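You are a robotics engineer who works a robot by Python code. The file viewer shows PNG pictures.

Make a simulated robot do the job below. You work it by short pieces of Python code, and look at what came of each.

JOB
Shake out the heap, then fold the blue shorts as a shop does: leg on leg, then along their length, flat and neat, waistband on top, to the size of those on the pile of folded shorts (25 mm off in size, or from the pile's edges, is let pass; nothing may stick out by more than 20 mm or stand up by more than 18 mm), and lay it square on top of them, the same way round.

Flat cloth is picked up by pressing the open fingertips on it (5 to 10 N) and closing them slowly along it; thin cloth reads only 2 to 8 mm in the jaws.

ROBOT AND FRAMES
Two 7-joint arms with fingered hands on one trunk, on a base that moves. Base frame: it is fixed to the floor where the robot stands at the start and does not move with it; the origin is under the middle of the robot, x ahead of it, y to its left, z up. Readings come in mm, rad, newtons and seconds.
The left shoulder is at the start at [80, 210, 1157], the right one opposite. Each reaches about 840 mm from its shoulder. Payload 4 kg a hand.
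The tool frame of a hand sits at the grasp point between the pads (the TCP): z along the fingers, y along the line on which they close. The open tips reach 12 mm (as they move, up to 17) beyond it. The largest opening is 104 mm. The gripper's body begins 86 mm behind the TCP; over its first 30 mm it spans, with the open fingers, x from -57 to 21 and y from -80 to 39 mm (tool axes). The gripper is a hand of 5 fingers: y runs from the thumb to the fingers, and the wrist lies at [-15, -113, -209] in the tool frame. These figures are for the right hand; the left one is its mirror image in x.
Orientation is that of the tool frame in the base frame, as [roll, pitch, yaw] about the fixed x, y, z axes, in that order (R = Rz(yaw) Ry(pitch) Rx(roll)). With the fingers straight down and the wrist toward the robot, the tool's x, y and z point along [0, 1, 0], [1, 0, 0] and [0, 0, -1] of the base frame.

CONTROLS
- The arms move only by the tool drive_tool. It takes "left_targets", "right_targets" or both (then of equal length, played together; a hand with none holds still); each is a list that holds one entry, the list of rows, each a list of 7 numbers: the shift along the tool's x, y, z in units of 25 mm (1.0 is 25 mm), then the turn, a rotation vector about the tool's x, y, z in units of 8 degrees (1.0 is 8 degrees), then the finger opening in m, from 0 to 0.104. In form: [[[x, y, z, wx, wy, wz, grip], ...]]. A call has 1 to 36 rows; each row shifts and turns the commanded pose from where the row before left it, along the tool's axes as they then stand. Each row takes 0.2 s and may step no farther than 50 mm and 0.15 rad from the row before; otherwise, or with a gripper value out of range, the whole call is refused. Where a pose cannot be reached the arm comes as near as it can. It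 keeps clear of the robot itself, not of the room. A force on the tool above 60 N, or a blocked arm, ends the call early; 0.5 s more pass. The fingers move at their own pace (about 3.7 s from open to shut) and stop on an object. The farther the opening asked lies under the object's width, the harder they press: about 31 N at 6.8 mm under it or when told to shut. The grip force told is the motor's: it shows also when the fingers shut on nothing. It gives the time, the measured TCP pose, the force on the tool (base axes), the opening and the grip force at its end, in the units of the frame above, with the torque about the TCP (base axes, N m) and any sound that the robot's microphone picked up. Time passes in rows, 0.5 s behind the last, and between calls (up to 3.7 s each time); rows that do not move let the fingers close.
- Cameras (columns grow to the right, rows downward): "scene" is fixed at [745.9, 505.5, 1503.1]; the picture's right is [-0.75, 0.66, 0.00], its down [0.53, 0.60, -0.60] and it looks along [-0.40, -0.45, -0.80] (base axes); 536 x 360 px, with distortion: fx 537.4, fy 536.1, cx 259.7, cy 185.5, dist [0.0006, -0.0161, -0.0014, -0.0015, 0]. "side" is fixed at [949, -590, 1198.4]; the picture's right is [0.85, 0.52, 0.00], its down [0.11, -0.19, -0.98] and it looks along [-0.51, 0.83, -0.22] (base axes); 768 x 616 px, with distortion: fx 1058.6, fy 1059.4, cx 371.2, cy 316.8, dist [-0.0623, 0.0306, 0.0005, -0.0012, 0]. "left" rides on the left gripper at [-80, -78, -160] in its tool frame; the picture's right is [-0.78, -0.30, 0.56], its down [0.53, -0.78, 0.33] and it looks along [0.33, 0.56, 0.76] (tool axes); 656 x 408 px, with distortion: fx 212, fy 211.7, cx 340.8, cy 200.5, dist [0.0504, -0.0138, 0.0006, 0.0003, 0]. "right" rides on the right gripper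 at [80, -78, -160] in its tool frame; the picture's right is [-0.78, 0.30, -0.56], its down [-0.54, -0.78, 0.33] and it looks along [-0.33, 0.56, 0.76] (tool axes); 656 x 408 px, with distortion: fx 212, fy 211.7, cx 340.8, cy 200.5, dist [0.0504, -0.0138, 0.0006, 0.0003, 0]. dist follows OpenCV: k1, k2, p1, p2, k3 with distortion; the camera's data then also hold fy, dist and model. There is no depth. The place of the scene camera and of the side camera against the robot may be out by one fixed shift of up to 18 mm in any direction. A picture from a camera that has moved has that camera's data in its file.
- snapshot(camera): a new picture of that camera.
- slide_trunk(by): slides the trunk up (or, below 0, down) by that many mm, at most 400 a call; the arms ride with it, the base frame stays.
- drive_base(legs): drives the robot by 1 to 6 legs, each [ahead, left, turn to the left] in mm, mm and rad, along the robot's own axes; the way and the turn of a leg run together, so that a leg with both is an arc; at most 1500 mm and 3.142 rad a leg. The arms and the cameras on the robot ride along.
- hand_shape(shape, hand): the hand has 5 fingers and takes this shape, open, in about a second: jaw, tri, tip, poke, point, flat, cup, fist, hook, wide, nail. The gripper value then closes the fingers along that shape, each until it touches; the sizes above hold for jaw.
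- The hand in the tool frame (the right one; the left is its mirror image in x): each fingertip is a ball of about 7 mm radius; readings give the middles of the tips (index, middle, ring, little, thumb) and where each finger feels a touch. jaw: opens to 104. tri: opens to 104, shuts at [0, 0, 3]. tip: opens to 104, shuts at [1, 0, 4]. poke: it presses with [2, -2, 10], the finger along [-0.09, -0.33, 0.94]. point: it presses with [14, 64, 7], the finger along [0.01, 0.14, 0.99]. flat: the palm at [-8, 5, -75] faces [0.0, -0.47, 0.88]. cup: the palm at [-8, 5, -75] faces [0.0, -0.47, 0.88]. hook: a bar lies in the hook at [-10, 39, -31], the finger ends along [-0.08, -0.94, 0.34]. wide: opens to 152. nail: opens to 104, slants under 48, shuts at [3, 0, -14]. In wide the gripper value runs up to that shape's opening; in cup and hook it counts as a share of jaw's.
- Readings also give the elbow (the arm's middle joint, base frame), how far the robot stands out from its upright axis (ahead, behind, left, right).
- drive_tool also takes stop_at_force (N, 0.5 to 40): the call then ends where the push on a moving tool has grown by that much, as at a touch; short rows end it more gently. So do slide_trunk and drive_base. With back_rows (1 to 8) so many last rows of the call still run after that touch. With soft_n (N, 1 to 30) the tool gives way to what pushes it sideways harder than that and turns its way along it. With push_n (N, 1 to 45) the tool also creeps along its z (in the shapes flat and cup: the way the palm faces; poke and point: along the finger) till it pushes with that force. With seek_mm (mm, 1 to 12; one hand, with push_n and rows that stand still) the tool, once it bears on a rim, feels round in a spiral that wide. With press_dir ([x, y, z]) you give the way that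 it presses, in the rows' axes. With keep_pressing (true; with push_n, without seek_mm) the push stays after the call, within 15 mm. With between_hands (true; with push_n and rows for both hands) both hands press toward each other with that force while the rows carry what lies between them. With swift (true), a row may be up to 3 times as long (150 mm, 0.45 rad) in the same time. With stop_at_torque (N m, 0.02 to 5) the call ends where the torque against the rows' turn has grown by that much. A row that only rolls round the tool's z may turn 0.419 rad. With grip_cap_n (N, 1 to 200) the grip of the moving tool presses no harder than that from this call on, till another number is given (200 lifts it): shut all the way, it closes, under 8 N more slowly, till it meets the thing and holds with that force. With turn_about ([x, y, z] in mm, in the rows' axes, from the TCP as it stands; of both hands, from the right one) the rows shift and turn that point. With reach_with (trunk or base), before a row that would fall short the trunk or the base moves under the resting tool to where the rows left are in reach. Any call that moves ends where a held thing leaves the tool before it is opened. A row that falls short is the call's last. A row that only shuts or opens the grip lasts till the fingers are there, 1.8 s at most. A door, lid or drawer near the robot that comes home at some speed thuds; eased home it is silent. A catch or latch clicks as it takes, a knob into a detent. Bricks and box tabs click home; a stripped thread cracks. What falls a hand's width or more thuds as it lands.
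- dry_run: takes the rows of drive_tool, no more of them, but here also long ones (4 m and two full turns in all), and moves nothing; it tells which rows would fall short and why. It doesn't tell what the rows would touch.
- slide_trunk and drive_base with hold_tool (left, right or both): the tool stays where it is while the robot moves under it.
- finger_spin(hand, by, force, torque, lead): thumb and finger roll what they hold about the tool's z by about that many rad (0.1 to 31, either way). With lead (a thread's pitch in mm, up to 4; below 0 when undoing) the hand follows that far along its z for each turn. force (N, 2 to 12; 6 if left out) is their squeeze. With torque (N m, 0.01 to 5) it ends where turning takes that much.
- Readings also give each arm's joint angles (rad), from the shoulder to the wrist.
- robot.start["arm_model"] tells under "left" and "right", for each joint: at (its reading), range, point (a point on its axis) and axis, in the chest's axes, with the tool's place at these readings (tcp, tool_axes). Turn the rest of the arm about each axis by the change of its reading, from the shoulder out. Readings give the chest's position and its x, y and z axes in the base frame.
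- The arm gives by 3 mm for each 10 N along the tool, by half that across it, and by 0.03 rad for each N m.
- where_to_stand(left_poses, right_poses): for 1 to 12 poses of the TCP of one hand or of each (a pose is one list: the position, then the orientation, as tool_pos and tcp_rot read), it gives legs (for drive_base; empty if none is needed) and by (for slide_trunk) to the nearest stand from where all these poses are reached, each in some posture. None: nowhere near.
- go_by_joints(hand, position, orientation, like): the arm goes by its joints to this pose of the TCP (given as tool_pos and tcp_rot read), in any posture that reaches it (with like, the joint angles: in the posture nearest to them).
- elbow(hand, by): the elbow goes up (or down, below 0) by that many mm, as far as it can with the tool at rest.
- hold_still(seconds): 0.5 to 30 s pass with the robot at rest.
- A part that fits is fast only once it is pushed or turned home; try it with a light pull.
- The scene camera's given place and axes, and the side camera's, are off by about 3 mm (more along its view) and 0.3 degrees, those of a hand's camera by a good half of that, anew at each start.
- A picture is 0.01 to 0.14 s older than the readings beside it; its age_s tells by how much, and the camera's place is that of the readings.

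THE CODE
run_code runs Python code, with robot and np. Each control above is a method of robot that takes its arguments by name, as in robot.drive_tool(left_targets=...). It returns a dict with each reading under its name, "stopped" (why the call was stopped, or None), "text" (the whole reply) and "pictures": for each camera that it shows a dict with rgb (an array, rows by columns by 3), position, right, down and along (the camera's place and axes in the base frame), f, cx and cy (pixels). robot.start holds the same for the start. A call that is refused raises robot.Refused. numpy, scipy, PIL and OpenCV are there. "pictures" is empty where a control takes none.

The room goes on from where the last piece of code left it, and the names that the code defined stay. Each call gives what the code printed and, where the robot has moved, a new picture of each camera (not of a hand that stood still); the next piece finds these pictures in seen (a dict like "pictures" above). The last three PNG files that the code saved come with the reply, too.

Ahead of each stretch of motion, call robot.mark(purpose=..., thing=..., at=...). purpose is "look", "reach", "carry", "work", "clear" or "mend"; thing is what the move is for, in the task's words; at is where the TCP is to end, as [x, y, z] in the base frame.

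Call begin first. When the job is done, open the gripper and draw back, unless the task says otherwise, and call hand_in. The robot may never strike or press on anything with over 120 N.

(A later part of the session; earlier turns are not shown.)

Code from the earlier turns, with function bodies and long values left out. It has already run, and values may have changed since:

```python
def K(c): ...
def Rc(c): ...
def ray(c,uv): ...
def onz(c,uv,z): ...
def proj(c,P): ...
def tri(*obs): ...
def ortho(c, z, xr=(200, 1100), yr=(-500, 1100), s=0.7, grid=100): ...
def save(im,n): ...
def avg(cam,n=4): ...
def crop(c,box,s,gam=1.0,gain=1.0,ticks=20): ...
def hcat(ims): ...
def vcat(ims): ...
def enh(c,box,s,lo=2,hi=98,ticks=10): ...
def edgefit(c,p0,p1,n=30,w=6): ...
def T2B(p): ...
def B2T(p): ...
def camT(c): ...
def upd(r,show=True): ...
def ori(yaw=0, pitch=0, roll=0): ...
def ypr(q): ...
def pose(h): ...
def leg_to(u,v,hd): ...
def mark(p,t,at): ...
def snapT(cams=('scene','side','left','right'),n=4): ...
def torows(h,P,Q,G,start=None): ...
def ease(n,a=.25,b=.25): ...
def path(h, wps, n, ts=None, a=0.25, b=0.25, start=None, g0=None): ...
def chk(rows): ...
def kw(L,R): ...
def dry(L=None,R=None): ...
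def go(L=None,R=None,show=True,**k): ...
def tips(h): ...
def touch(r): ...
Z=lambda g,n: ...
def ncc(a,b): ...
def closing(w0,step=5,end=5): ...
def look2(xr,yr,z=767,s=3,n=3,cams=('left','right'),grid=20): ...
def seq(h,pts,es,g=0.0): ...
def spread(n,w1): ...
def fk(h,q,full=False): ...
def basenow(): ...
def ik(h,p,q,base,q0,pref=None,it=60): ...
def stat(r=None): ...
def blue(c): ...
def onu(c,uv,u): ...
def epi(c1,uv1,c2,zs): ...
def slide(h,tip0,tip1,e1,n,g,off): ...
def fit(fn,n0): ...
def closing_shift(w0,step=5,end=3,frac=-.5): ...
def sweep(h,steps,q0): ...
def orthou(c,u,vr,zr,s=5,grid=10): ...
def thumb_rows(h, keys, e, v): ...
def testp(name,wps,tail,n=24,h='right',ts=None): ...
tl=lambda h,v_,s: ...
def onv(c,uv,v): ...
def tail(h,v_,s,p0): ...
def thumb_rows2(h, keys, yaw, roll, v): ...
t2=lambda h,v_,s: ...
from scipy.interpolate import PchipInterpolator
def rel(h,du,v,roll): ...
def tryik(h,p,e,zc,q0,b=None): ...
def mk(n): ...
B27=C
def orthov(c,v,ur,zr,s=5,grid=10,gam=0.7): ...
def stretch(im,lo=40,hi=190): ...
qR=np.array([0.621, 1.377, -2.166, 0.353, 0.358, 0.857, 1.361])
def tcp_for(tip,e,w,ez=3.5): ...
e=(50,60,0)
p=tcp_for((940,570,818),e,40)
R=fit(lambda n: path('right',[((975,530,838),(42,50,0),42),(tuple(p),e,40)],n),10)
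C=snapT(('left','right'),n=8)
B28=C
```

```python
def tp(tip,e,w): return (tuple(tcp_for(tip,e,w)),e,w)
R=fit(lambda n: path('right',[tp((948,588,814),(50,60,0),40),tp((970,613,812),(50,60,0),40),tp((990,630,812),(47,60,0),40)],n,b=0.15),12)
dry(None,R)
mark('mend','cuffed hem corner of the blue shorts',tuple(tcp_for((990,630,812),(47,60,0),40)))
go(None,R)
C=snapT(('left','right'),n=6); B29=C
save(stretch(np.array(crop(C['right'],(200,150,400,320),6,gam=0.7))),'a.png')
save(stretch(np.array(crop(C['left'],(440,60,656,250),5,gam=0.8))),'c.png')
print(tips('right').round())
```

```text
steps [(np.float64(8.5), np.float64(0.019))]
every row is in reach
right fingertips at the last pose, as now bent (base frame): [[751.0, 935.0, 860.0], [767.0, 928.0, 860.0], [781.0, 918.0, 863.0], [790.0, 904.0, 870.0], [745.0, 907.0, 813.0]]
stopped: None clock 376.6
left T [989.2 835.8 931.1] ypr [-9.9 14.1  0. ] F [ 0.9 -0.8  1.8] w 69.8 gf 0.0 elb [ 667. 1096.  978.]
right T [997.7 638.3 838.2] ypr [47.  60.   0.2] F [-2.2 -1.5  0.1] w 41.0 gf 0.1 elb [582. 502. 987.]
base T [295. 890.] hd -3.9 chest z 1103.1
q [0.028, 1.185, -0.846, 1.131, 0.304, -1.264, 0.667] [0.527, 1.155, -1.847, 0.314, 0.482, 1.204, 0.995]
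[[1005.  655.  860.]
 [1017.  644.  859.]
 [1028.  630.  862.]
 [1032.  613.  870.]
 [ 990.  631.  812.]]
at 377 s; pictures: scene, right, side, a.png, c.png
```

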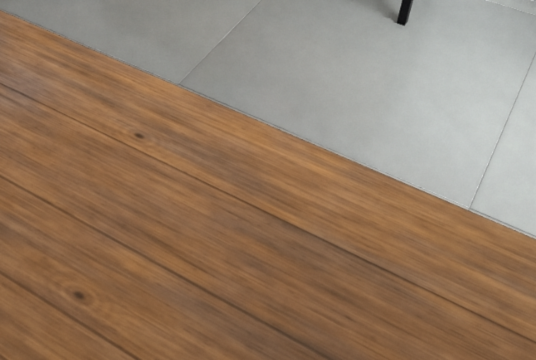

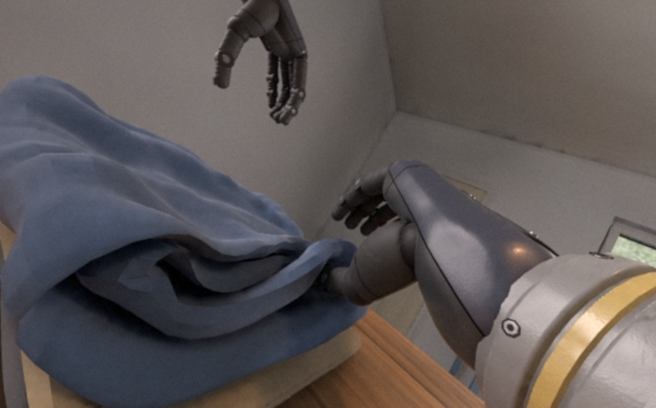

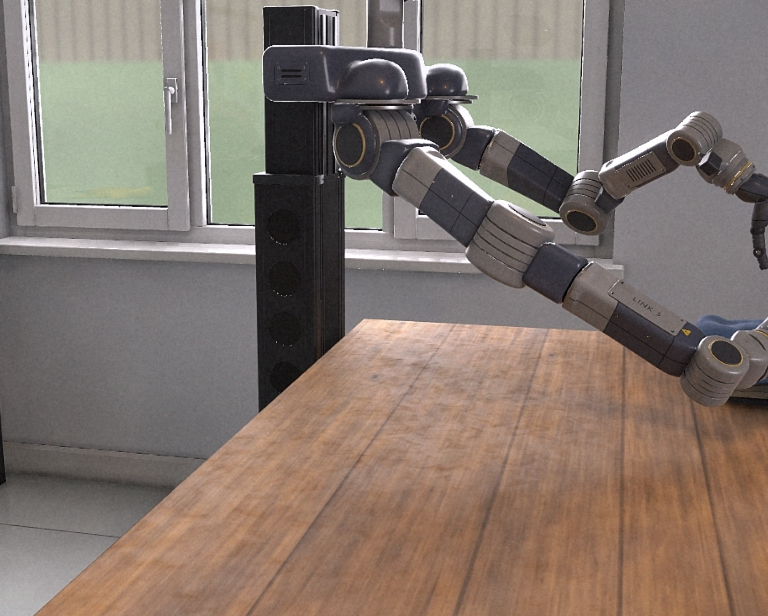

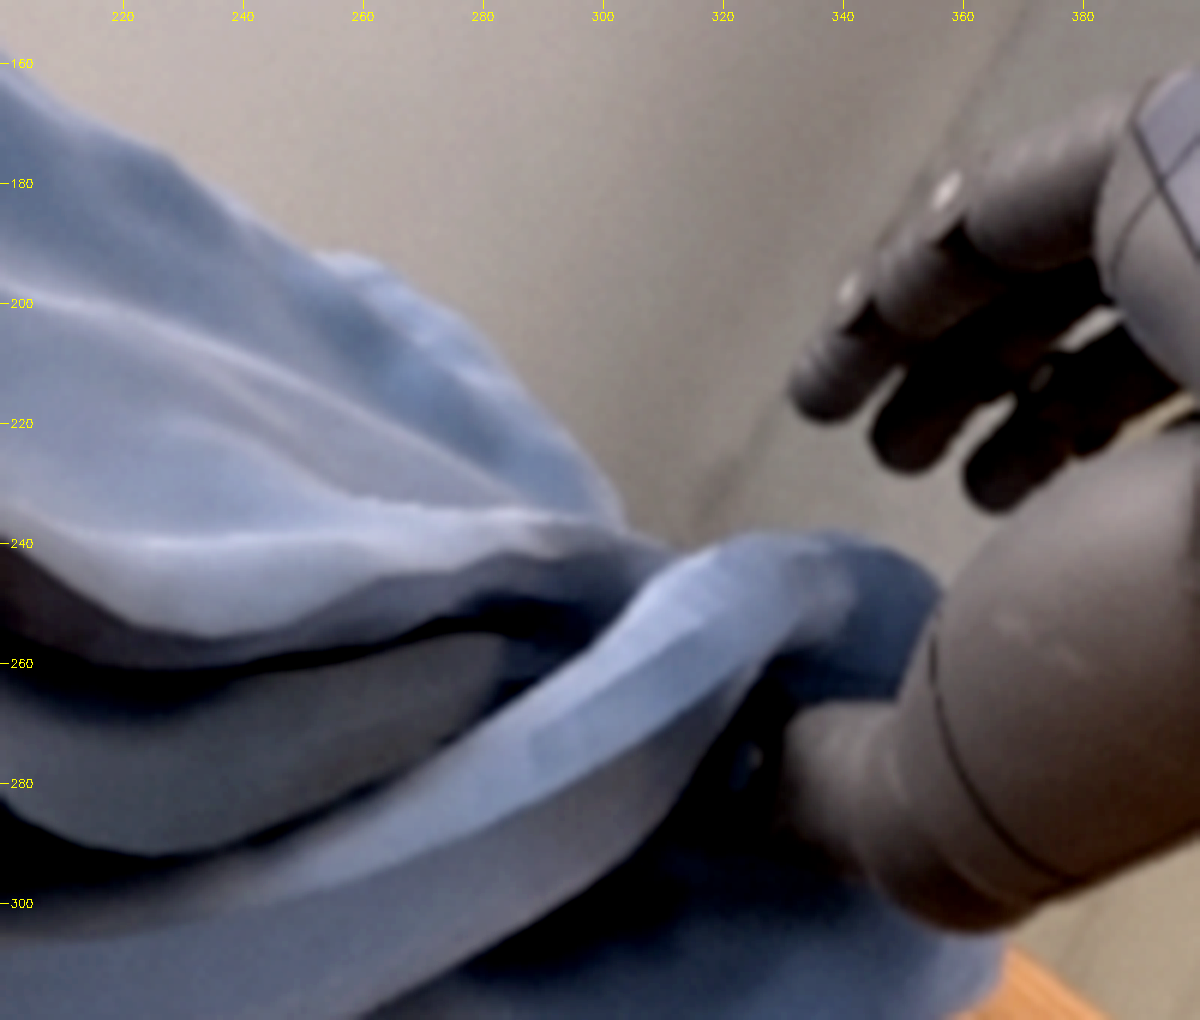

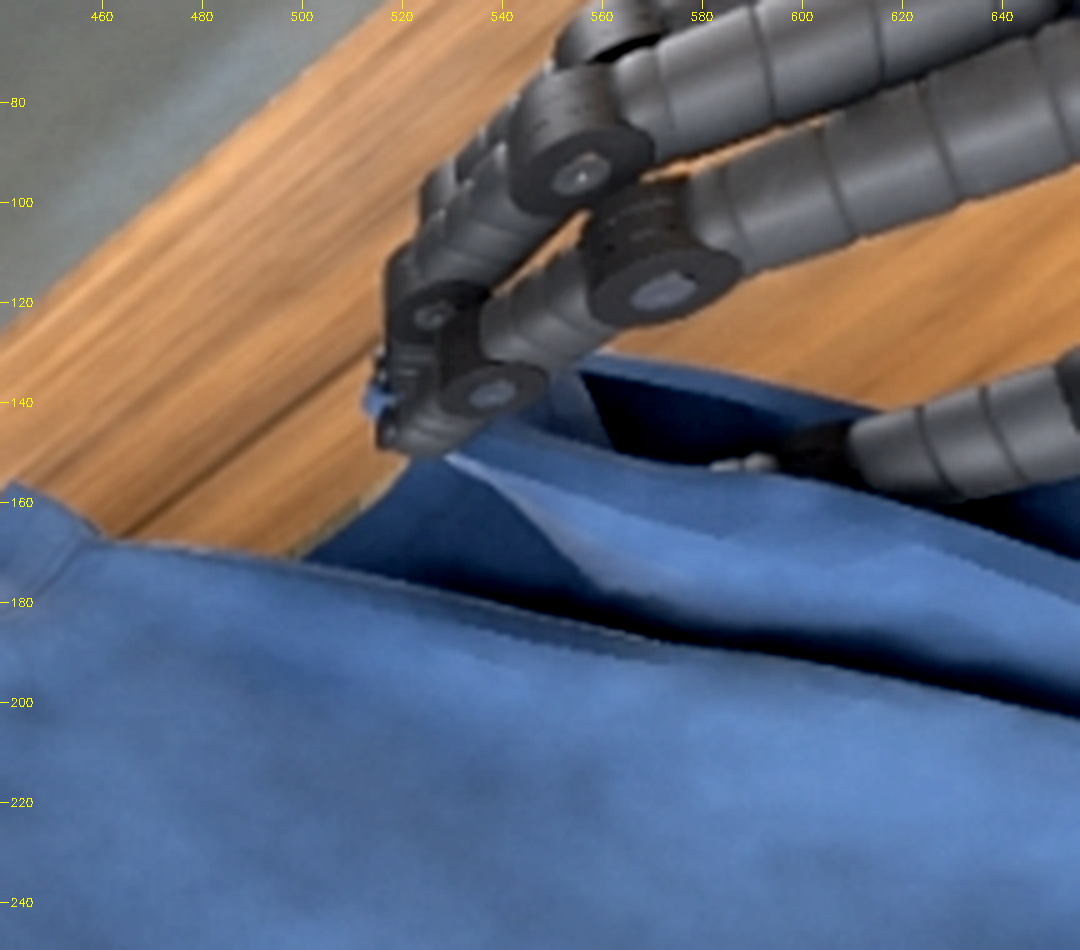

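```python
C=B29
print('lobe',tri((C['right'],(352,246)),(C['left'],(513,140))))
print('lobe2',tri((C['right'],(340,239)),(C['left'],(514,143))))
for z in (830,835,840,845):
    print(z,[onz(C['left'],p,z).round()[:2] for p in ((513,140),(530,151),(545,160),(540,145),(560,151),(585,155),(600,156))])
for v in (620,630,640):
    print(v,[onv(C['right'],p,v).round()[[0,2]] for p in ((356,248),(340,239),(325,239),(310,246),(328,260),(318,278),(350,262))])
save(vcat([stretch(orthov(C['right'],630,(900,1080),(780,880),7))]),'a.png')
save(hcat([stretch(ortho(C['left'],835,(920,1100),(560,720),5,20)),stretch(ortho(B27['left'],835,(920,1100),(560,720),5,20))]),'b.png')
```

```text
lobe (array([1035.7,  638.2,  837.8]), [2.2, 2.2])
lobe2 (array([1026.7,  646.8,  840.1]), [2.0, 2.0])
830 [array([1040.,  636.]), array([1015.,  641.]), array([997., 644.]), array([1014.,  631.]), array([996., 630.]), array([979., 626.]), array([970., 622.])]
835 [array([1036.,  639.]), array([1012.,  644.]), array([994., 646.]), array([1011.,  634.]), array([993., 633.]), array([976., 629.]), array([968., 625.])]
840 [array([1032.,  642.]), array([1009.,  646.]), array([992., 649.]), array([1008.,  637.]), array([990., 636.]), array([974., 632.]), array([966., 629.])]
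845 [array([1029.,  645.]), array([1006.,  649.]), array([989., 652.]), array([1005.,  640.]), array([987., 639.]), array([971., 635.]), array([964., 632.])]
620 [array([999., 842.]), array([957., 843.]), array([937., 839.]), array([925., 832.]), array([959., 826.]), array([960., 812.]), array([1005.,  828.])]
630 [array([1031.,  840.]), array([982., 841.]), array([958., 837.]), array([944., 829.]), array([983., 822.]), array([985., 805.]), array([1038.,  824.])]
640 [array([1063.,  838.]), array([1006.,  840.]), array([978., 835.]), array([963., 826.]), array([1008.,  817.]), array([1010.,  798.]), array([1071.,  820.])]
at 377 s; pictures: a.png, b.png
```

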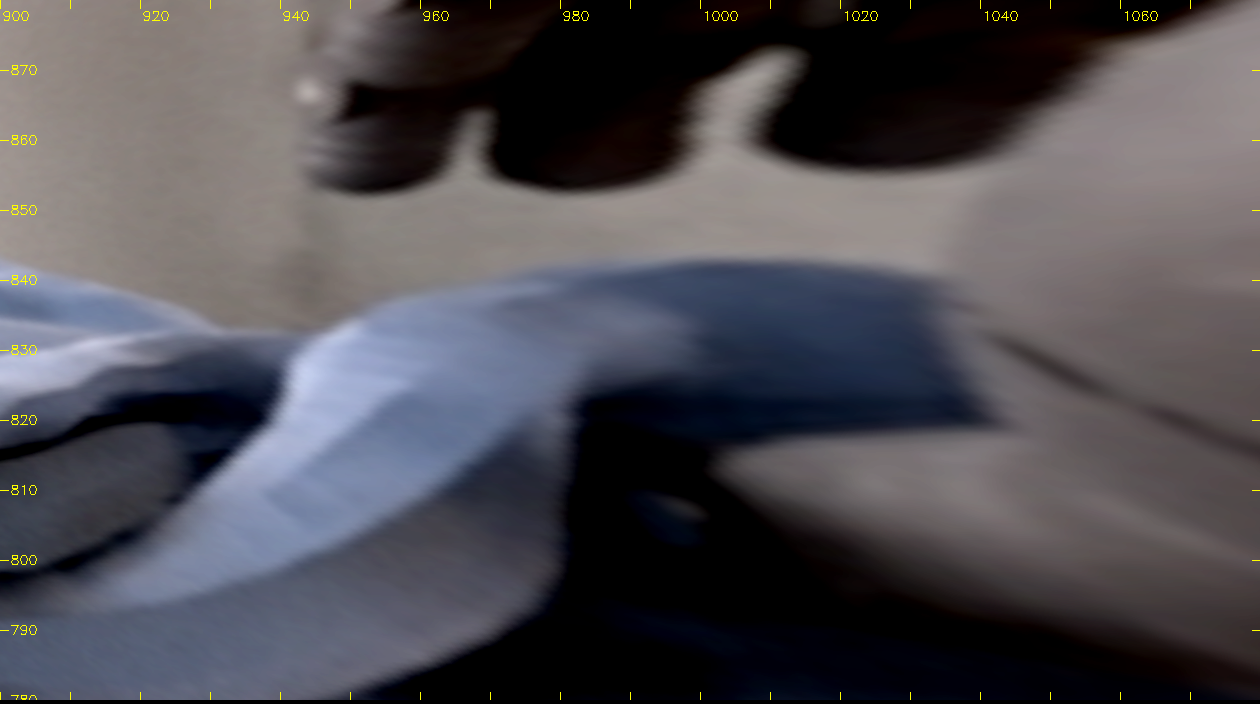

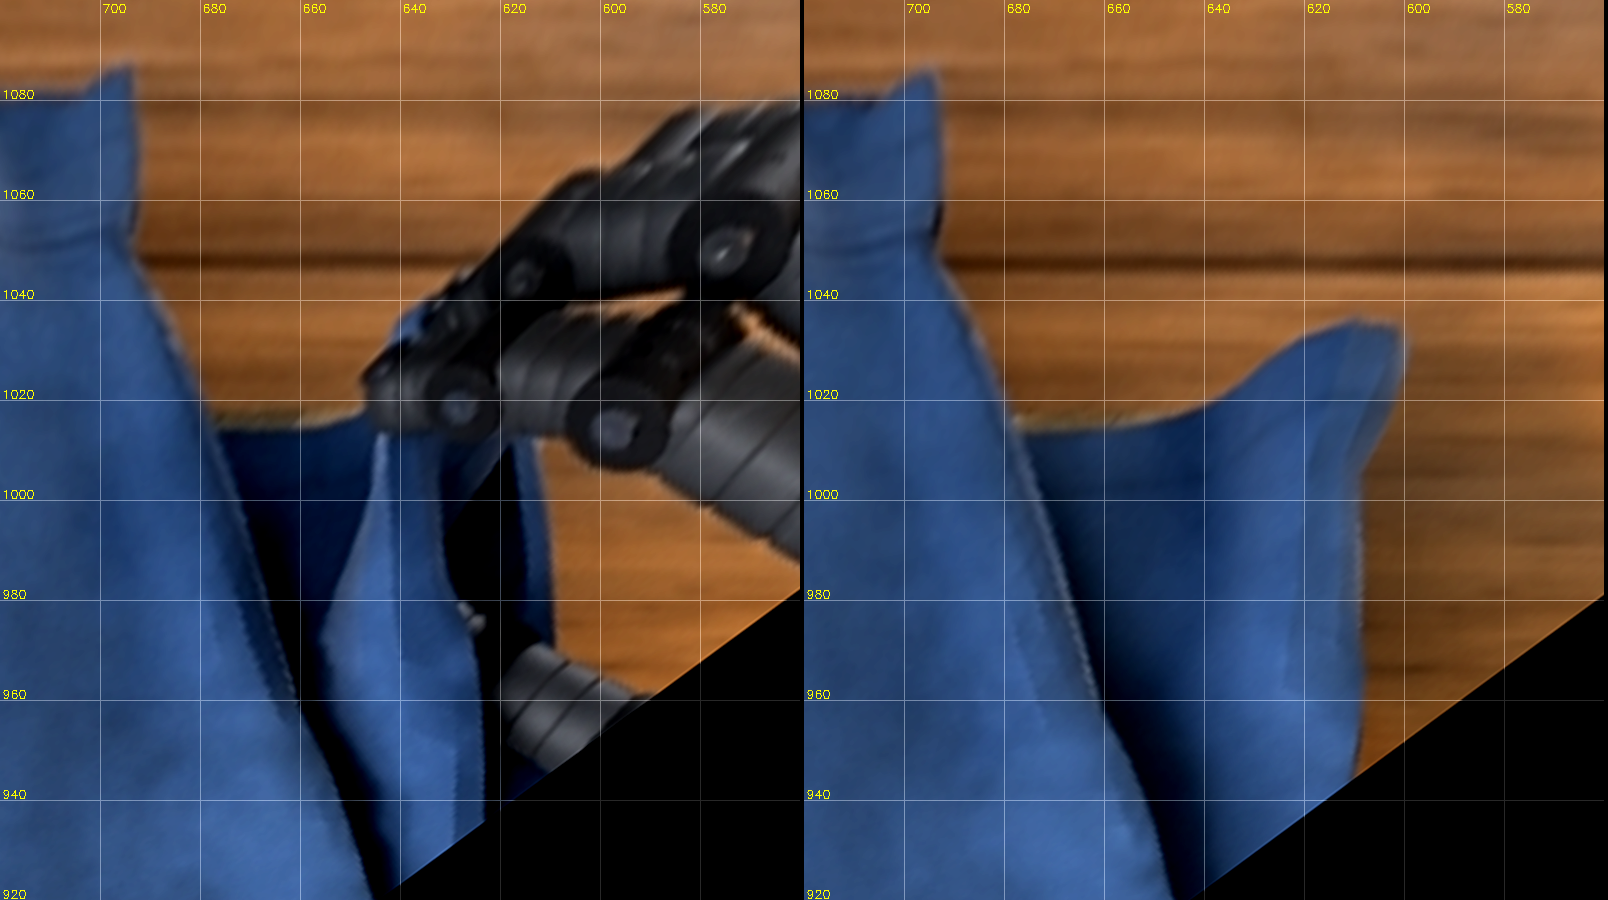

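```python
qR=np.array([0.527, 1.155, -1.847, 0.314, 0.482, 1.204, 0.995])
for zc in (1103,1060):
    for p,e in (((1025,640,831),(47,30,0)),((1025,640,831),(45,35,0)),((1022,632,827),(45,32,0)),((1022,632,827),(40,32,0)),((1022,632,827),(40,32,-15)),((1022,632,827),(40,32,15)),((1037,603,820),(38,55,0)),((1037,603,820),(35,60,0))):
        x,err,pts=tryik('right',p,e,zc,qR)
        print(zc,p,e,'err',round(err,1),x.round(2),'wr',pts[5].round(),'y',ori(*e).apply([0,1,0]).round(2),'x',ori(*e).apply([1,0,0]).round(2))
```

```text
1103 (1025, 640, 831) (47, 30, 0) err 0.0 [ 0.42  1.41 -2.17  0.34  0.27  0.94  1.43] wr [898. 481. 956.] y [0.59 0.63 0.5 ] x [-0.73  0.68  0.  ]
1103 (1025, 640, 831) (45, 35, 0) err 0.3 [ 0.47  1.38 -2.1   0.42  0.31  0.88  1.33] wr [885. 479. 938.] y [0.58 0.58 0.57] x [-0.71  0.71 -0.  ]
1103 (1022, 632, 827) (45, 32, 0) err 0.5 [ 0.47  1.4  -2.14  0.42  0.29  0.88  1.38] wr [886. 475. 945.] y [0.6  0.6  0.53] x [-0.71  0.71  0.  ]
1103 (1022, 632, 827) (40, 32, 0) err 0.0 [ 0.53  1.43 -2.14  0.58  0.33  0.71  1.35] wr [873. 487. 944.] y [0.65 0.55 0.53] x [-0.64  0.77 -0.  ]
1103 (1022, 632, 827) (40, 32, -15) err 0.2 [ 0.65  1.43 -2.01  0.91  0.42  0.28  0.96] wr [839. 530. 942.] y [0.65 0.55 0.53] x [-0.52  0.83 -0.22]
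1103 (1022, 632, 827) (40, 32, 15) err 11.5 [ 0.33  1.3  -2.13  0.03  0.28  1.19  1.61] wr [899. 457. 938.] y [0.65 0.55 0.53] x [-0.73  0.65  0.22]
1103 (1037, 603, 820) (38, 55, 0) err 1.7 [ 0.38  1.13 -1.83  0.03  0.51  1.13  1.06] wr [858. 447. 848.] y [0.45 0.35 0.82] x [-0.62  0.79  0.  ]
1103 (1037, 603, 820) (35, 60, 0) err 0.5 [ 0.37  1.09 -1.76  0.03  0.57  1.14  0.97] wr [850. 455. 827.] y [0.41 0.29 0.87] x [-0.57  0.82 -0.  ]
1060 (1025, 640, 831) (47, 30, 0) err 0.0 [ 0.46  1.52 -2.19  0.46  0.27  0.9   1.49] wr [898. 481. 956.] y [0.59 0.63 0.5 ] x [-0.73  0.68  0.  ]
1060 (1025, 640, 831) (45, 35, 0) err 0.0 [ 0.52  1.49 -2.12  0.53  0.32  0.84  1.39] wr [885. 479. 937.] y [0.58 0.58 0.57] x [-0.71  0.71 -0.  ]
1060 (1022, 632, 827) (45, 32, 0) err 0.0 [ 0.51  1.51 -2.16  0.52  0.3   0.85  1.44] wr [886. 475. 944.] y [0.6  0.6  0.53] x [-0.71  0.71  0.  ]
1060 (1022, 632, 827) (40, 32, 0) err 0.0 [ 0.56  1.54 -2.16  0.68  0.34  0.68  1.42] wr [873. 487. 944.] y [0.65 0.55 0.53] x [-0.64  0.77 -0.  ]
1060 (1022, 632, 827) (40, 32, -15) err 0.0 [ 0.67  1.55 -2.05  0.99  0.43  0.26  1.06] wr [839. 530. 942.] y [0.65 0.55 0.53] x [-0.52  0.83 -0.22]
1060 (1022, 632, 827) (40, 32, 15) err 3.3 [ 0.33  1.37 -2.16  0.03  0.29  1.23  1.69] wr [908. 452. 936.] y [0.65 0.55 0.53] x [-0.73  0.65  0.22]
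1060 (1037, 603, 820) (38, 55, 0) err 0.2 [ 0.54  1.24 -1.85  0.35  0.49  0.98  1.05] wr [860. 446. 847.] y [0.45 0.35 0.82] x [-0.62  0.79  0.  ]
1060 (1037, 603, 820) (35, 60, 0) err 0.2 [ 0.56  1.19 -1.78  0.39  0.54  0.97  0.93] wr [851. 454. 826.] y [0.41 0.29 0.87] x [-0.57  0.82 -0.  ]
at 377 s; pictures: none, as the robot has not moved
```

```python
e1=(55,28,-15)
p1=tcp_for((1013,622,816),e1,36); print(p1.round())
x,err,pts=tryik('right',p1,e1,1103,qR); print(err,x.round(2))
print((p1+ori(*e1).apply([[6,26,4],[-11,26,4],[-28,26,0],[-42,28,-12]])).round())
R=fit(lambda n: path('right',[tp((998,622,814),(50,48,-6),40),(tuple(p1),e1,36)],n),10)
print(len(R)); dry(None,R)
mark('mend','curled hem corner of the blue shorts',tuple(p1))
go(None,R)
C=snapT(('left','right'),n=6); B30=C
save(stretch(np.array(crop(C['right'],(220,160,400,320),6,gam=0.7))),'a.png')
save(stretch(np.array(crop(C['left'],(440,60,656,250),5,gam=0.8))),'c.png')
print(tips('right').round())
```

```text
[1025.  640.  831.]
0.009455437396231597 [ 0.51  1.47 -2.15  0.61  0.27  0.7   1.18]
[[1035.  664.  839.]
 [1048.  653.  843.]
 [1058.  641.  850.]
 [1064.  631.  864.]]
10
steps [(np.float64(4.0), np.float64(0.079))]
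every row is in reach
right fingertips at the last pose, as now bent (base frame): [[778.0, 954.0, 840.0], [793.0, 947.0, 844.0], [807.0, 940.0, 851.0], [815.0, 932.0, 866.0], [769.0, 905.0, 816.0]]
stopped: None clock 378.9
left T [989.2 835.8 931.1] ypr [-9.9 14.1  0. ] F [ 1.2 -0.9  1.3] w 69.8 gf 0.1 elb [ 667. 1096.  978.]
right T [1025.   640.6  831.8] ypr [ 54.6  27.9 -14.9] F [-2.1 -0.6 -0.7] w 34.7 gf 0.0 elb [ 604.  492. 1093.]
base T [295. 890.] hd -3.9 chest z 1102.7
q [0.028, 1.185, -0.846, 1.131, 0.304, -1.264, 0.667] [0.524, 1.499, -2.183, 0.648, 0.321, 0.682, 1.154]
[[1035.  663.  839.]
 [1047.  653.  843.]
 [1059.  641.  850.]
 [1063.  631.  865.]
 [1013.  623.  817.]]
at 379 s; pictures: scene, right, side, a.png, c.png
```

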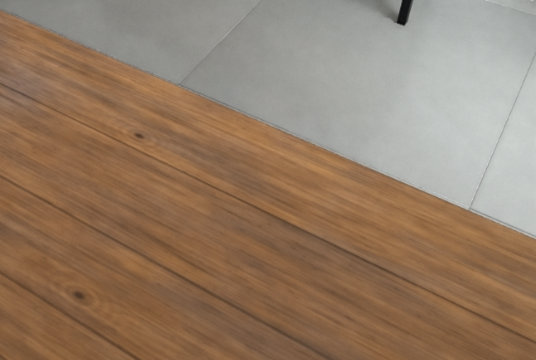

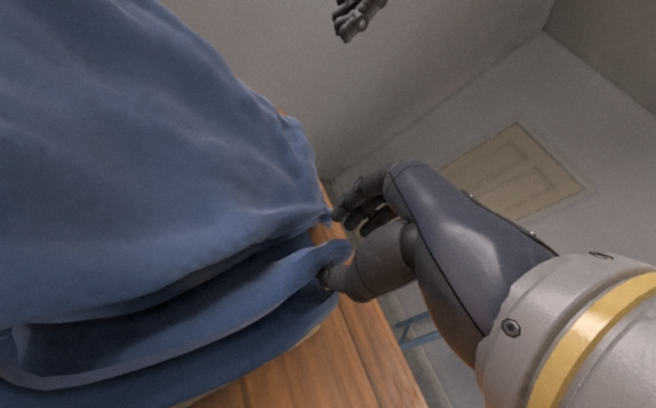

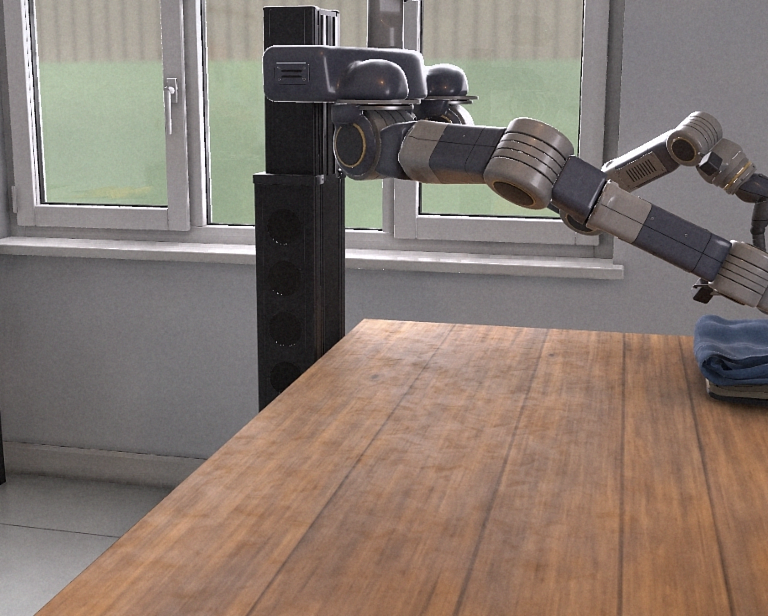

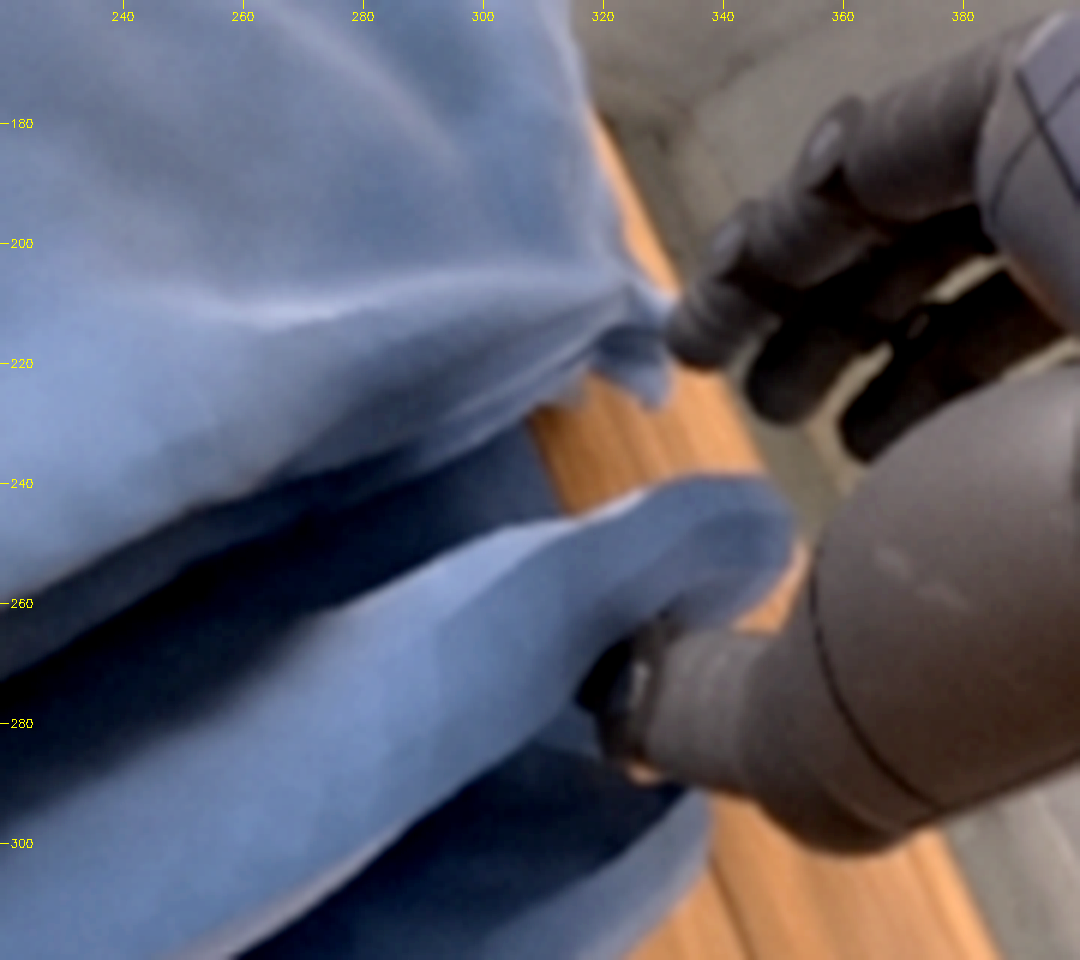

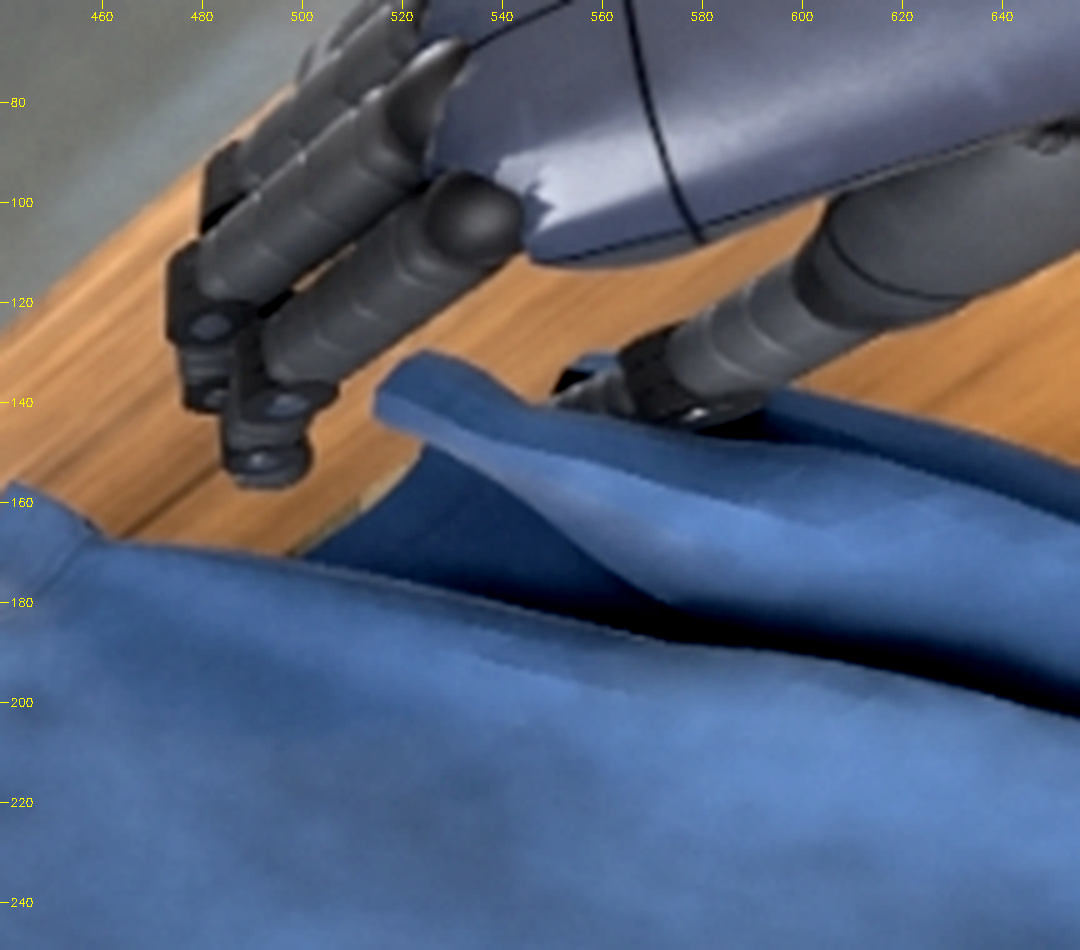

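```python
p2=(1023,637,825)
R=path('right',[(p2,e1,4)],7,a=0.05,b=0.05)
W=[0.030,0.025,0.020,0.015,0.010,0.005,0.0]
for r_,w in zip(R,W): r_[6]=w
R=R+Z(0.0,2)
mark('mend','curled hem corner of the blue shorts',p2)
r=go(None,R)
C=snapT(('left','right'),n=6); B31=C
save(stretch(np.array(crop(C['right'],(220,160,400,320),6,gam=0.7))),'a.png')
save(stretch(np.array(crop(C['left'],(440,60,656,250),5,gam=0.8))),'c.png')
print(tips('right').round())
```

```text
stopped: None clock 381.2
left T [989.2 835.8 931.1] ypr [-9.9 14.1  0. ] F [ 1.2 -0.9  1.3] w 69.8 gf 0.0 elb [ 667. 1096.  978.]
right T [1022.6  636.5  825.4] ypr [ 55.1  27.8 -15.2] F [-1.2 -1.9  1.2] w 0.0 gf 31.0 elb [ 603.  491. 1088.]
base T [295. 890.] hd -3.9 chest z 1102.7
q [0.028, 1.185, -0.846, 1.131, 0.304, -1.264, 0.667] [0.529, 1.484, -2.18, 0.635, 0.316, 0.698, 1.134]
[[1024.  642.  822.]
 [1034.  633.  826.]
 [1043.  618.  831.]
 [1049.  607.  847.]
 [1021.  631.  818.]]
at 382 s; pictures: scene, right, side, a.png, c.png
```

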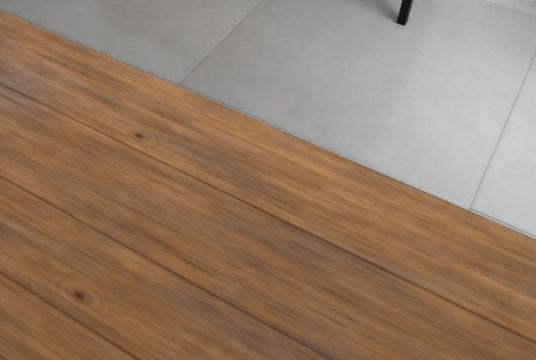

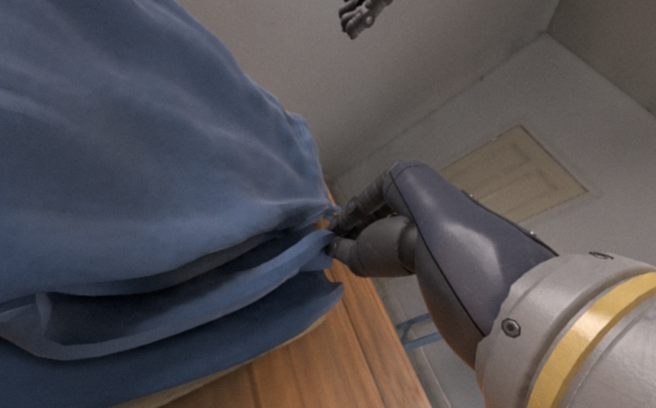

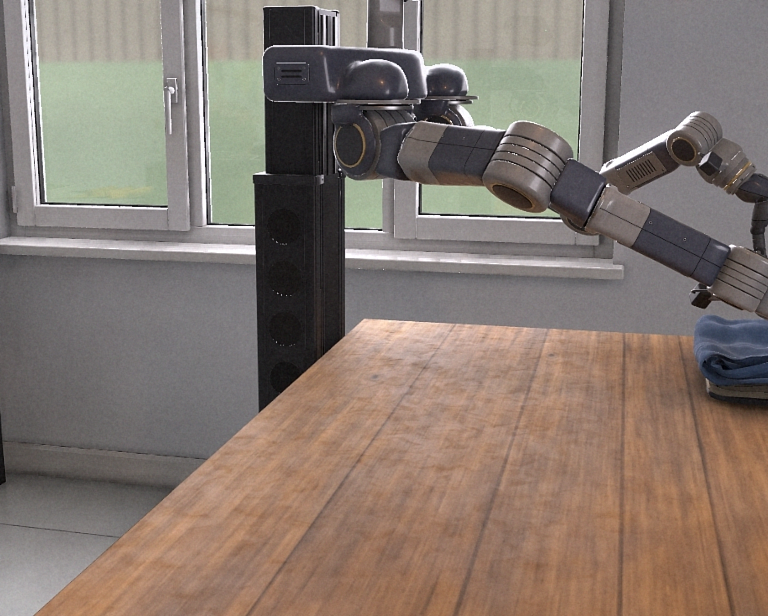

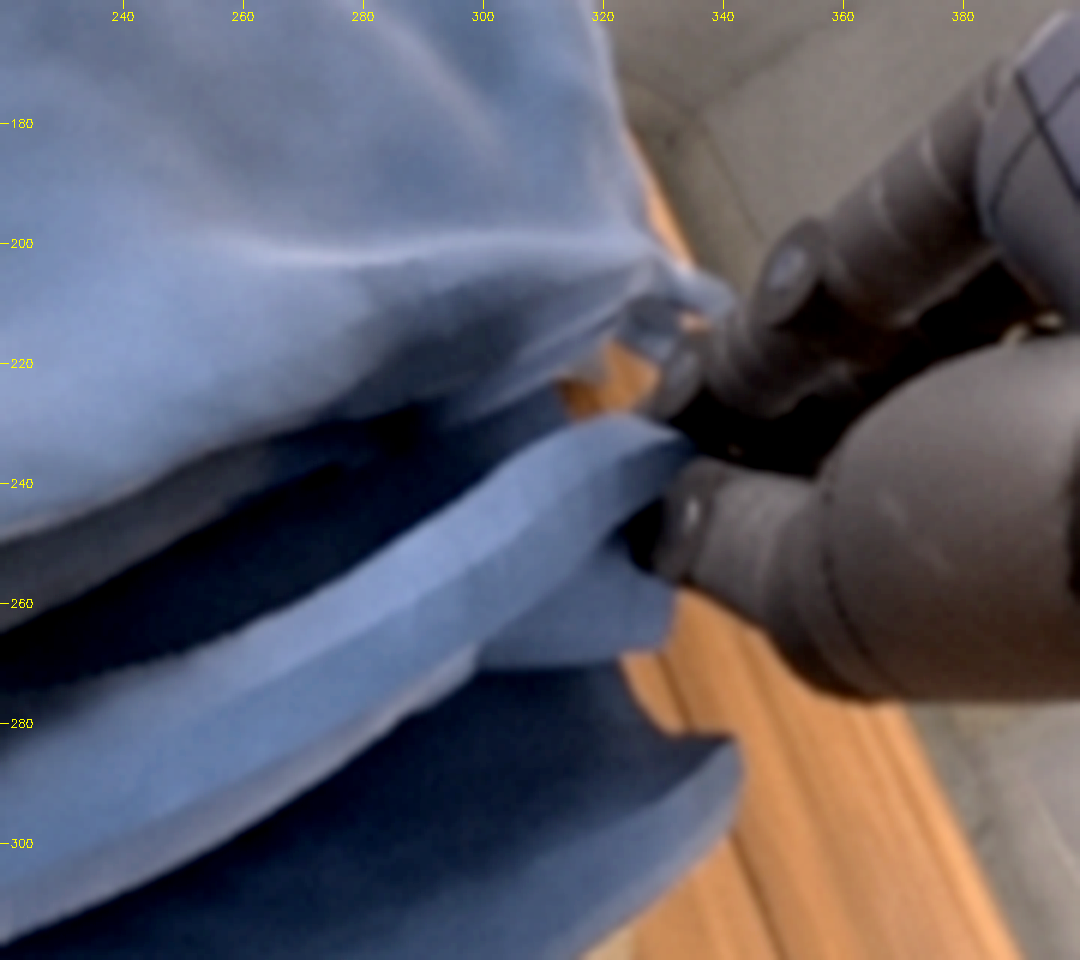

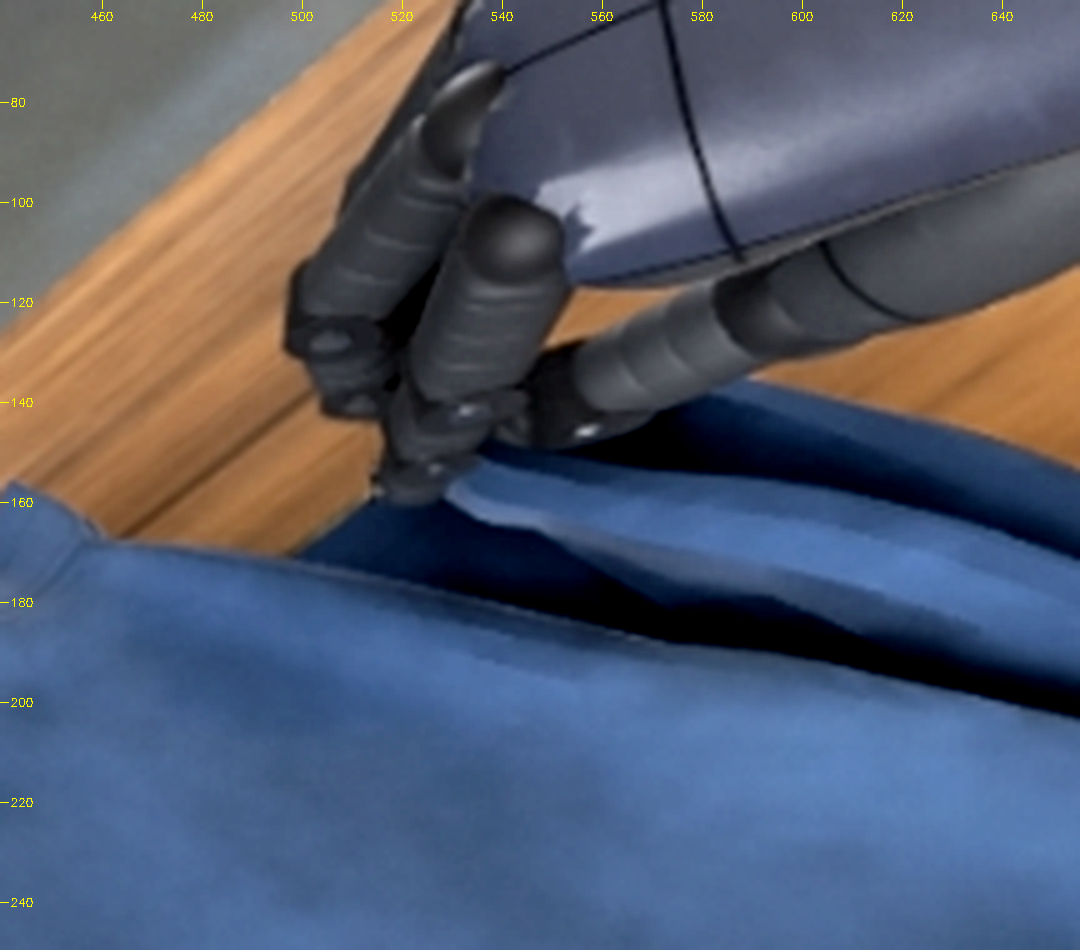

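```python
p3=(1035,606,822); e3=(38,52,-5)
R=fit(lambda n: path('right',[(p3,e3,0)],n),10)
dry(None,R)
mark('mend','curled hem corner of the blue shorts',p3)
r=go(None,R)
C=snapT(('left','right'),n=6); B32=C
save(stretch(np.array(crop(C['right'],(200,160,400,340),5.5,gam=0.7))),'a.png')
save(stretch(np.array(crop(C['left'],(440,60,656,250),5,gam=0.8))),'c.png')
print(tips('right').round())
```

```text
steps [(np.float64(4.4), np.float64(0.065))]
every row is in reach
right fingertips at the last pose, as now bent (base frame): [[794.0, 908.0, 821.0], [807.0, 894.0, 822.0], [817.0, 881.0, 822.0], [823.0, 865.0, 832.0], [796.0, 897.0, 816.0]]
stopped: None clock 383.7
left T [989.3 835.8 931. ] ypr [-9.9 14.1  0. ] F [ 1.3 -0.9  1.3] w 69.8 gf 0.0 elb [ 667. 1096.  978.]
right T [1035.2  605.7  821.1] ypr [38.5 52.1 -5.2] F [-3.9 -1.5  0.8] w 0.0 gf 31.2 elb [578. 489. 998.]
base T [295. 890.] hd -3.9 chest z 1102.7
q [0.028, 1.185, -0.846, 1.131, 0.304, -1.264, 0.667] [0.576, 1.194, -1.857, 0.44, 0.508, 0.862, 0.901]
[[1036.  615.  821.]
 [1045.  598.  821.]
 [1052.  583.  822.]
 [1052.  565.  833.]
 [1035.  604.  816.]]
at 384 s; pictures: scene, right, side, a.png, c.png
```

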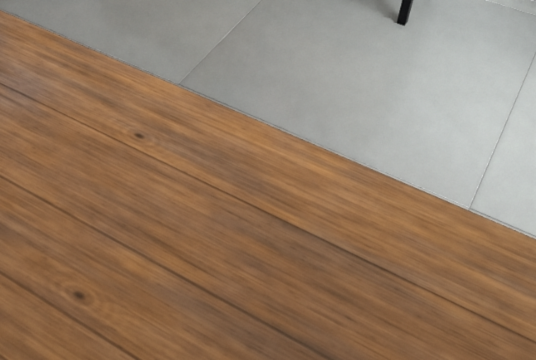

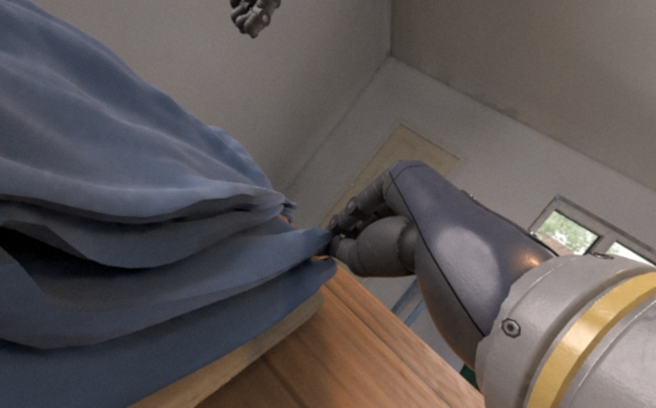

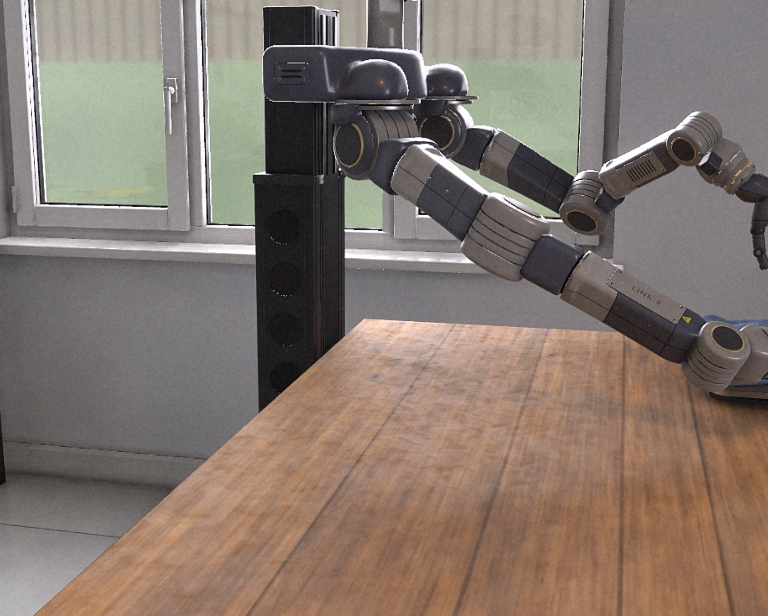

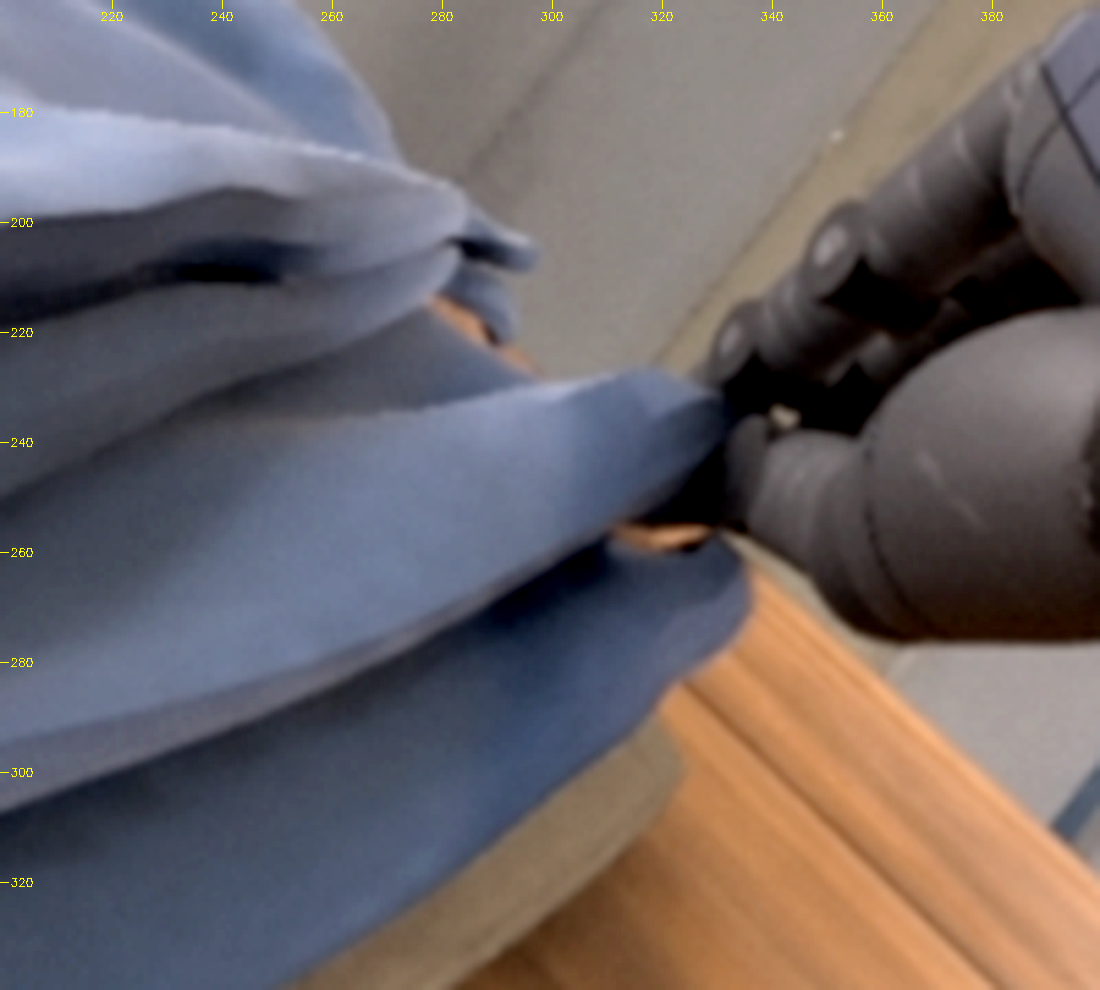

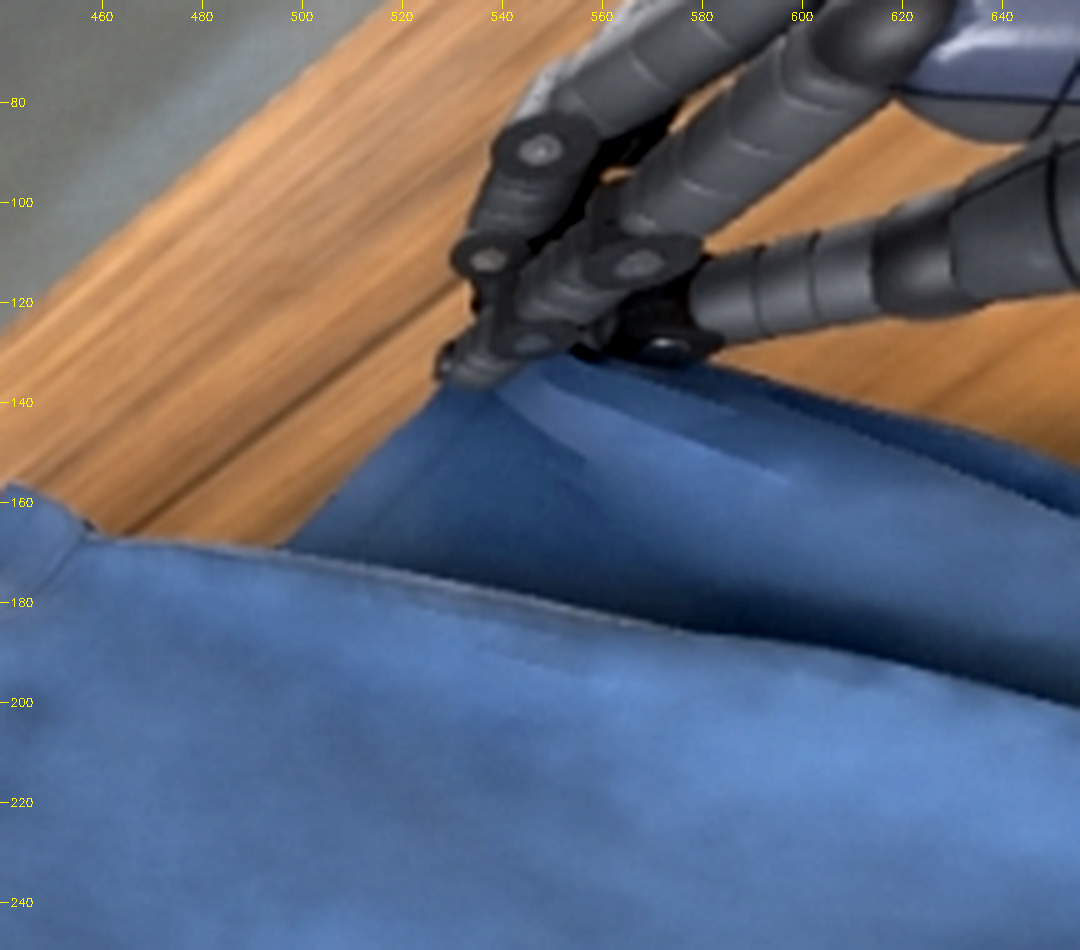

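```python
e4=(35,55,-3)
p4=(1042,598,818)
R=path('right',[(p4,e4,0)],4)
mark('mend','curled hem corner of the blue shorts',p4)
go(None,R,show=False)
B33=snapT(('left','right'),n=2)
keys=np.array([(0,1042,598,818,0),(1,1042,598,819,8),(5,1046,596,829,28),(8,1050,572,833,32),(11,1040,545,838,32),(12,1036,540,840,32)],float)
t=np.arange(1,13); K=PchipInterpolator(keys[:,0],keys[:,1:4])(t); W=np.interp(t,keys[:,0],keys[:,4])
Q=[ori(35-5*min(1,max(0,(k-4)/6)),55,-3) for k in t]
R=torows('right',K,Q,W/1000)
dry(None,R)
mark('clear','blue shorts',(1036,540,840))
go(None,R)
C=snapT(('left','right'),n=6); B34=C
save(stretch(orthov(C['right'],600,(860,1090),(760,870),6)),'a.png')
save(hcat([stretch(np.array(crop(B33['left'],(440,60,656,250),4,gam=0.8))),stretch(np.array(crop(C['left'],(440,60,656,250),4,gam=0.8)))]),'c.png')
```

```text
steps [(np.float64(10.7), np.float64(0.015))]
every row is in reach
right fingertips at the last pose, as now bent (base frame): [[816.0, 845.0, 840.0], [827.0, 829.0, 839.0], [837.0, 816.0, 839.0], [840.0, 798.0, 849.0], [817.0, 835.0, 835.0]]
stopped: None clock 387.9
left T [989.1 835.6 931. ] ypr [-10.   14.1   0.1] F [ 0.4 -0.6  0.1] w 69.8 gf 0.0 elb [ 667. 1096.  978.]
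right T [1035.3  539.5  839.4] ypr [30.1 54.9 -2.9] F [-2.  -0.7 -0.8] w 33.9 gf 0.2 elb [ 565.  474. 1001.]
base T [295. 890.] hd -3.9 chest z 1103.1
q [0.028, 1.185, -0.846, 1.131, 0.304, -1.262, 0.667] [0.648, 1.204, -1.85, 0.407, 0.567, 0.883, 0.909]
at 388 s; pictures: scene, right, side, a.png, c.png
```

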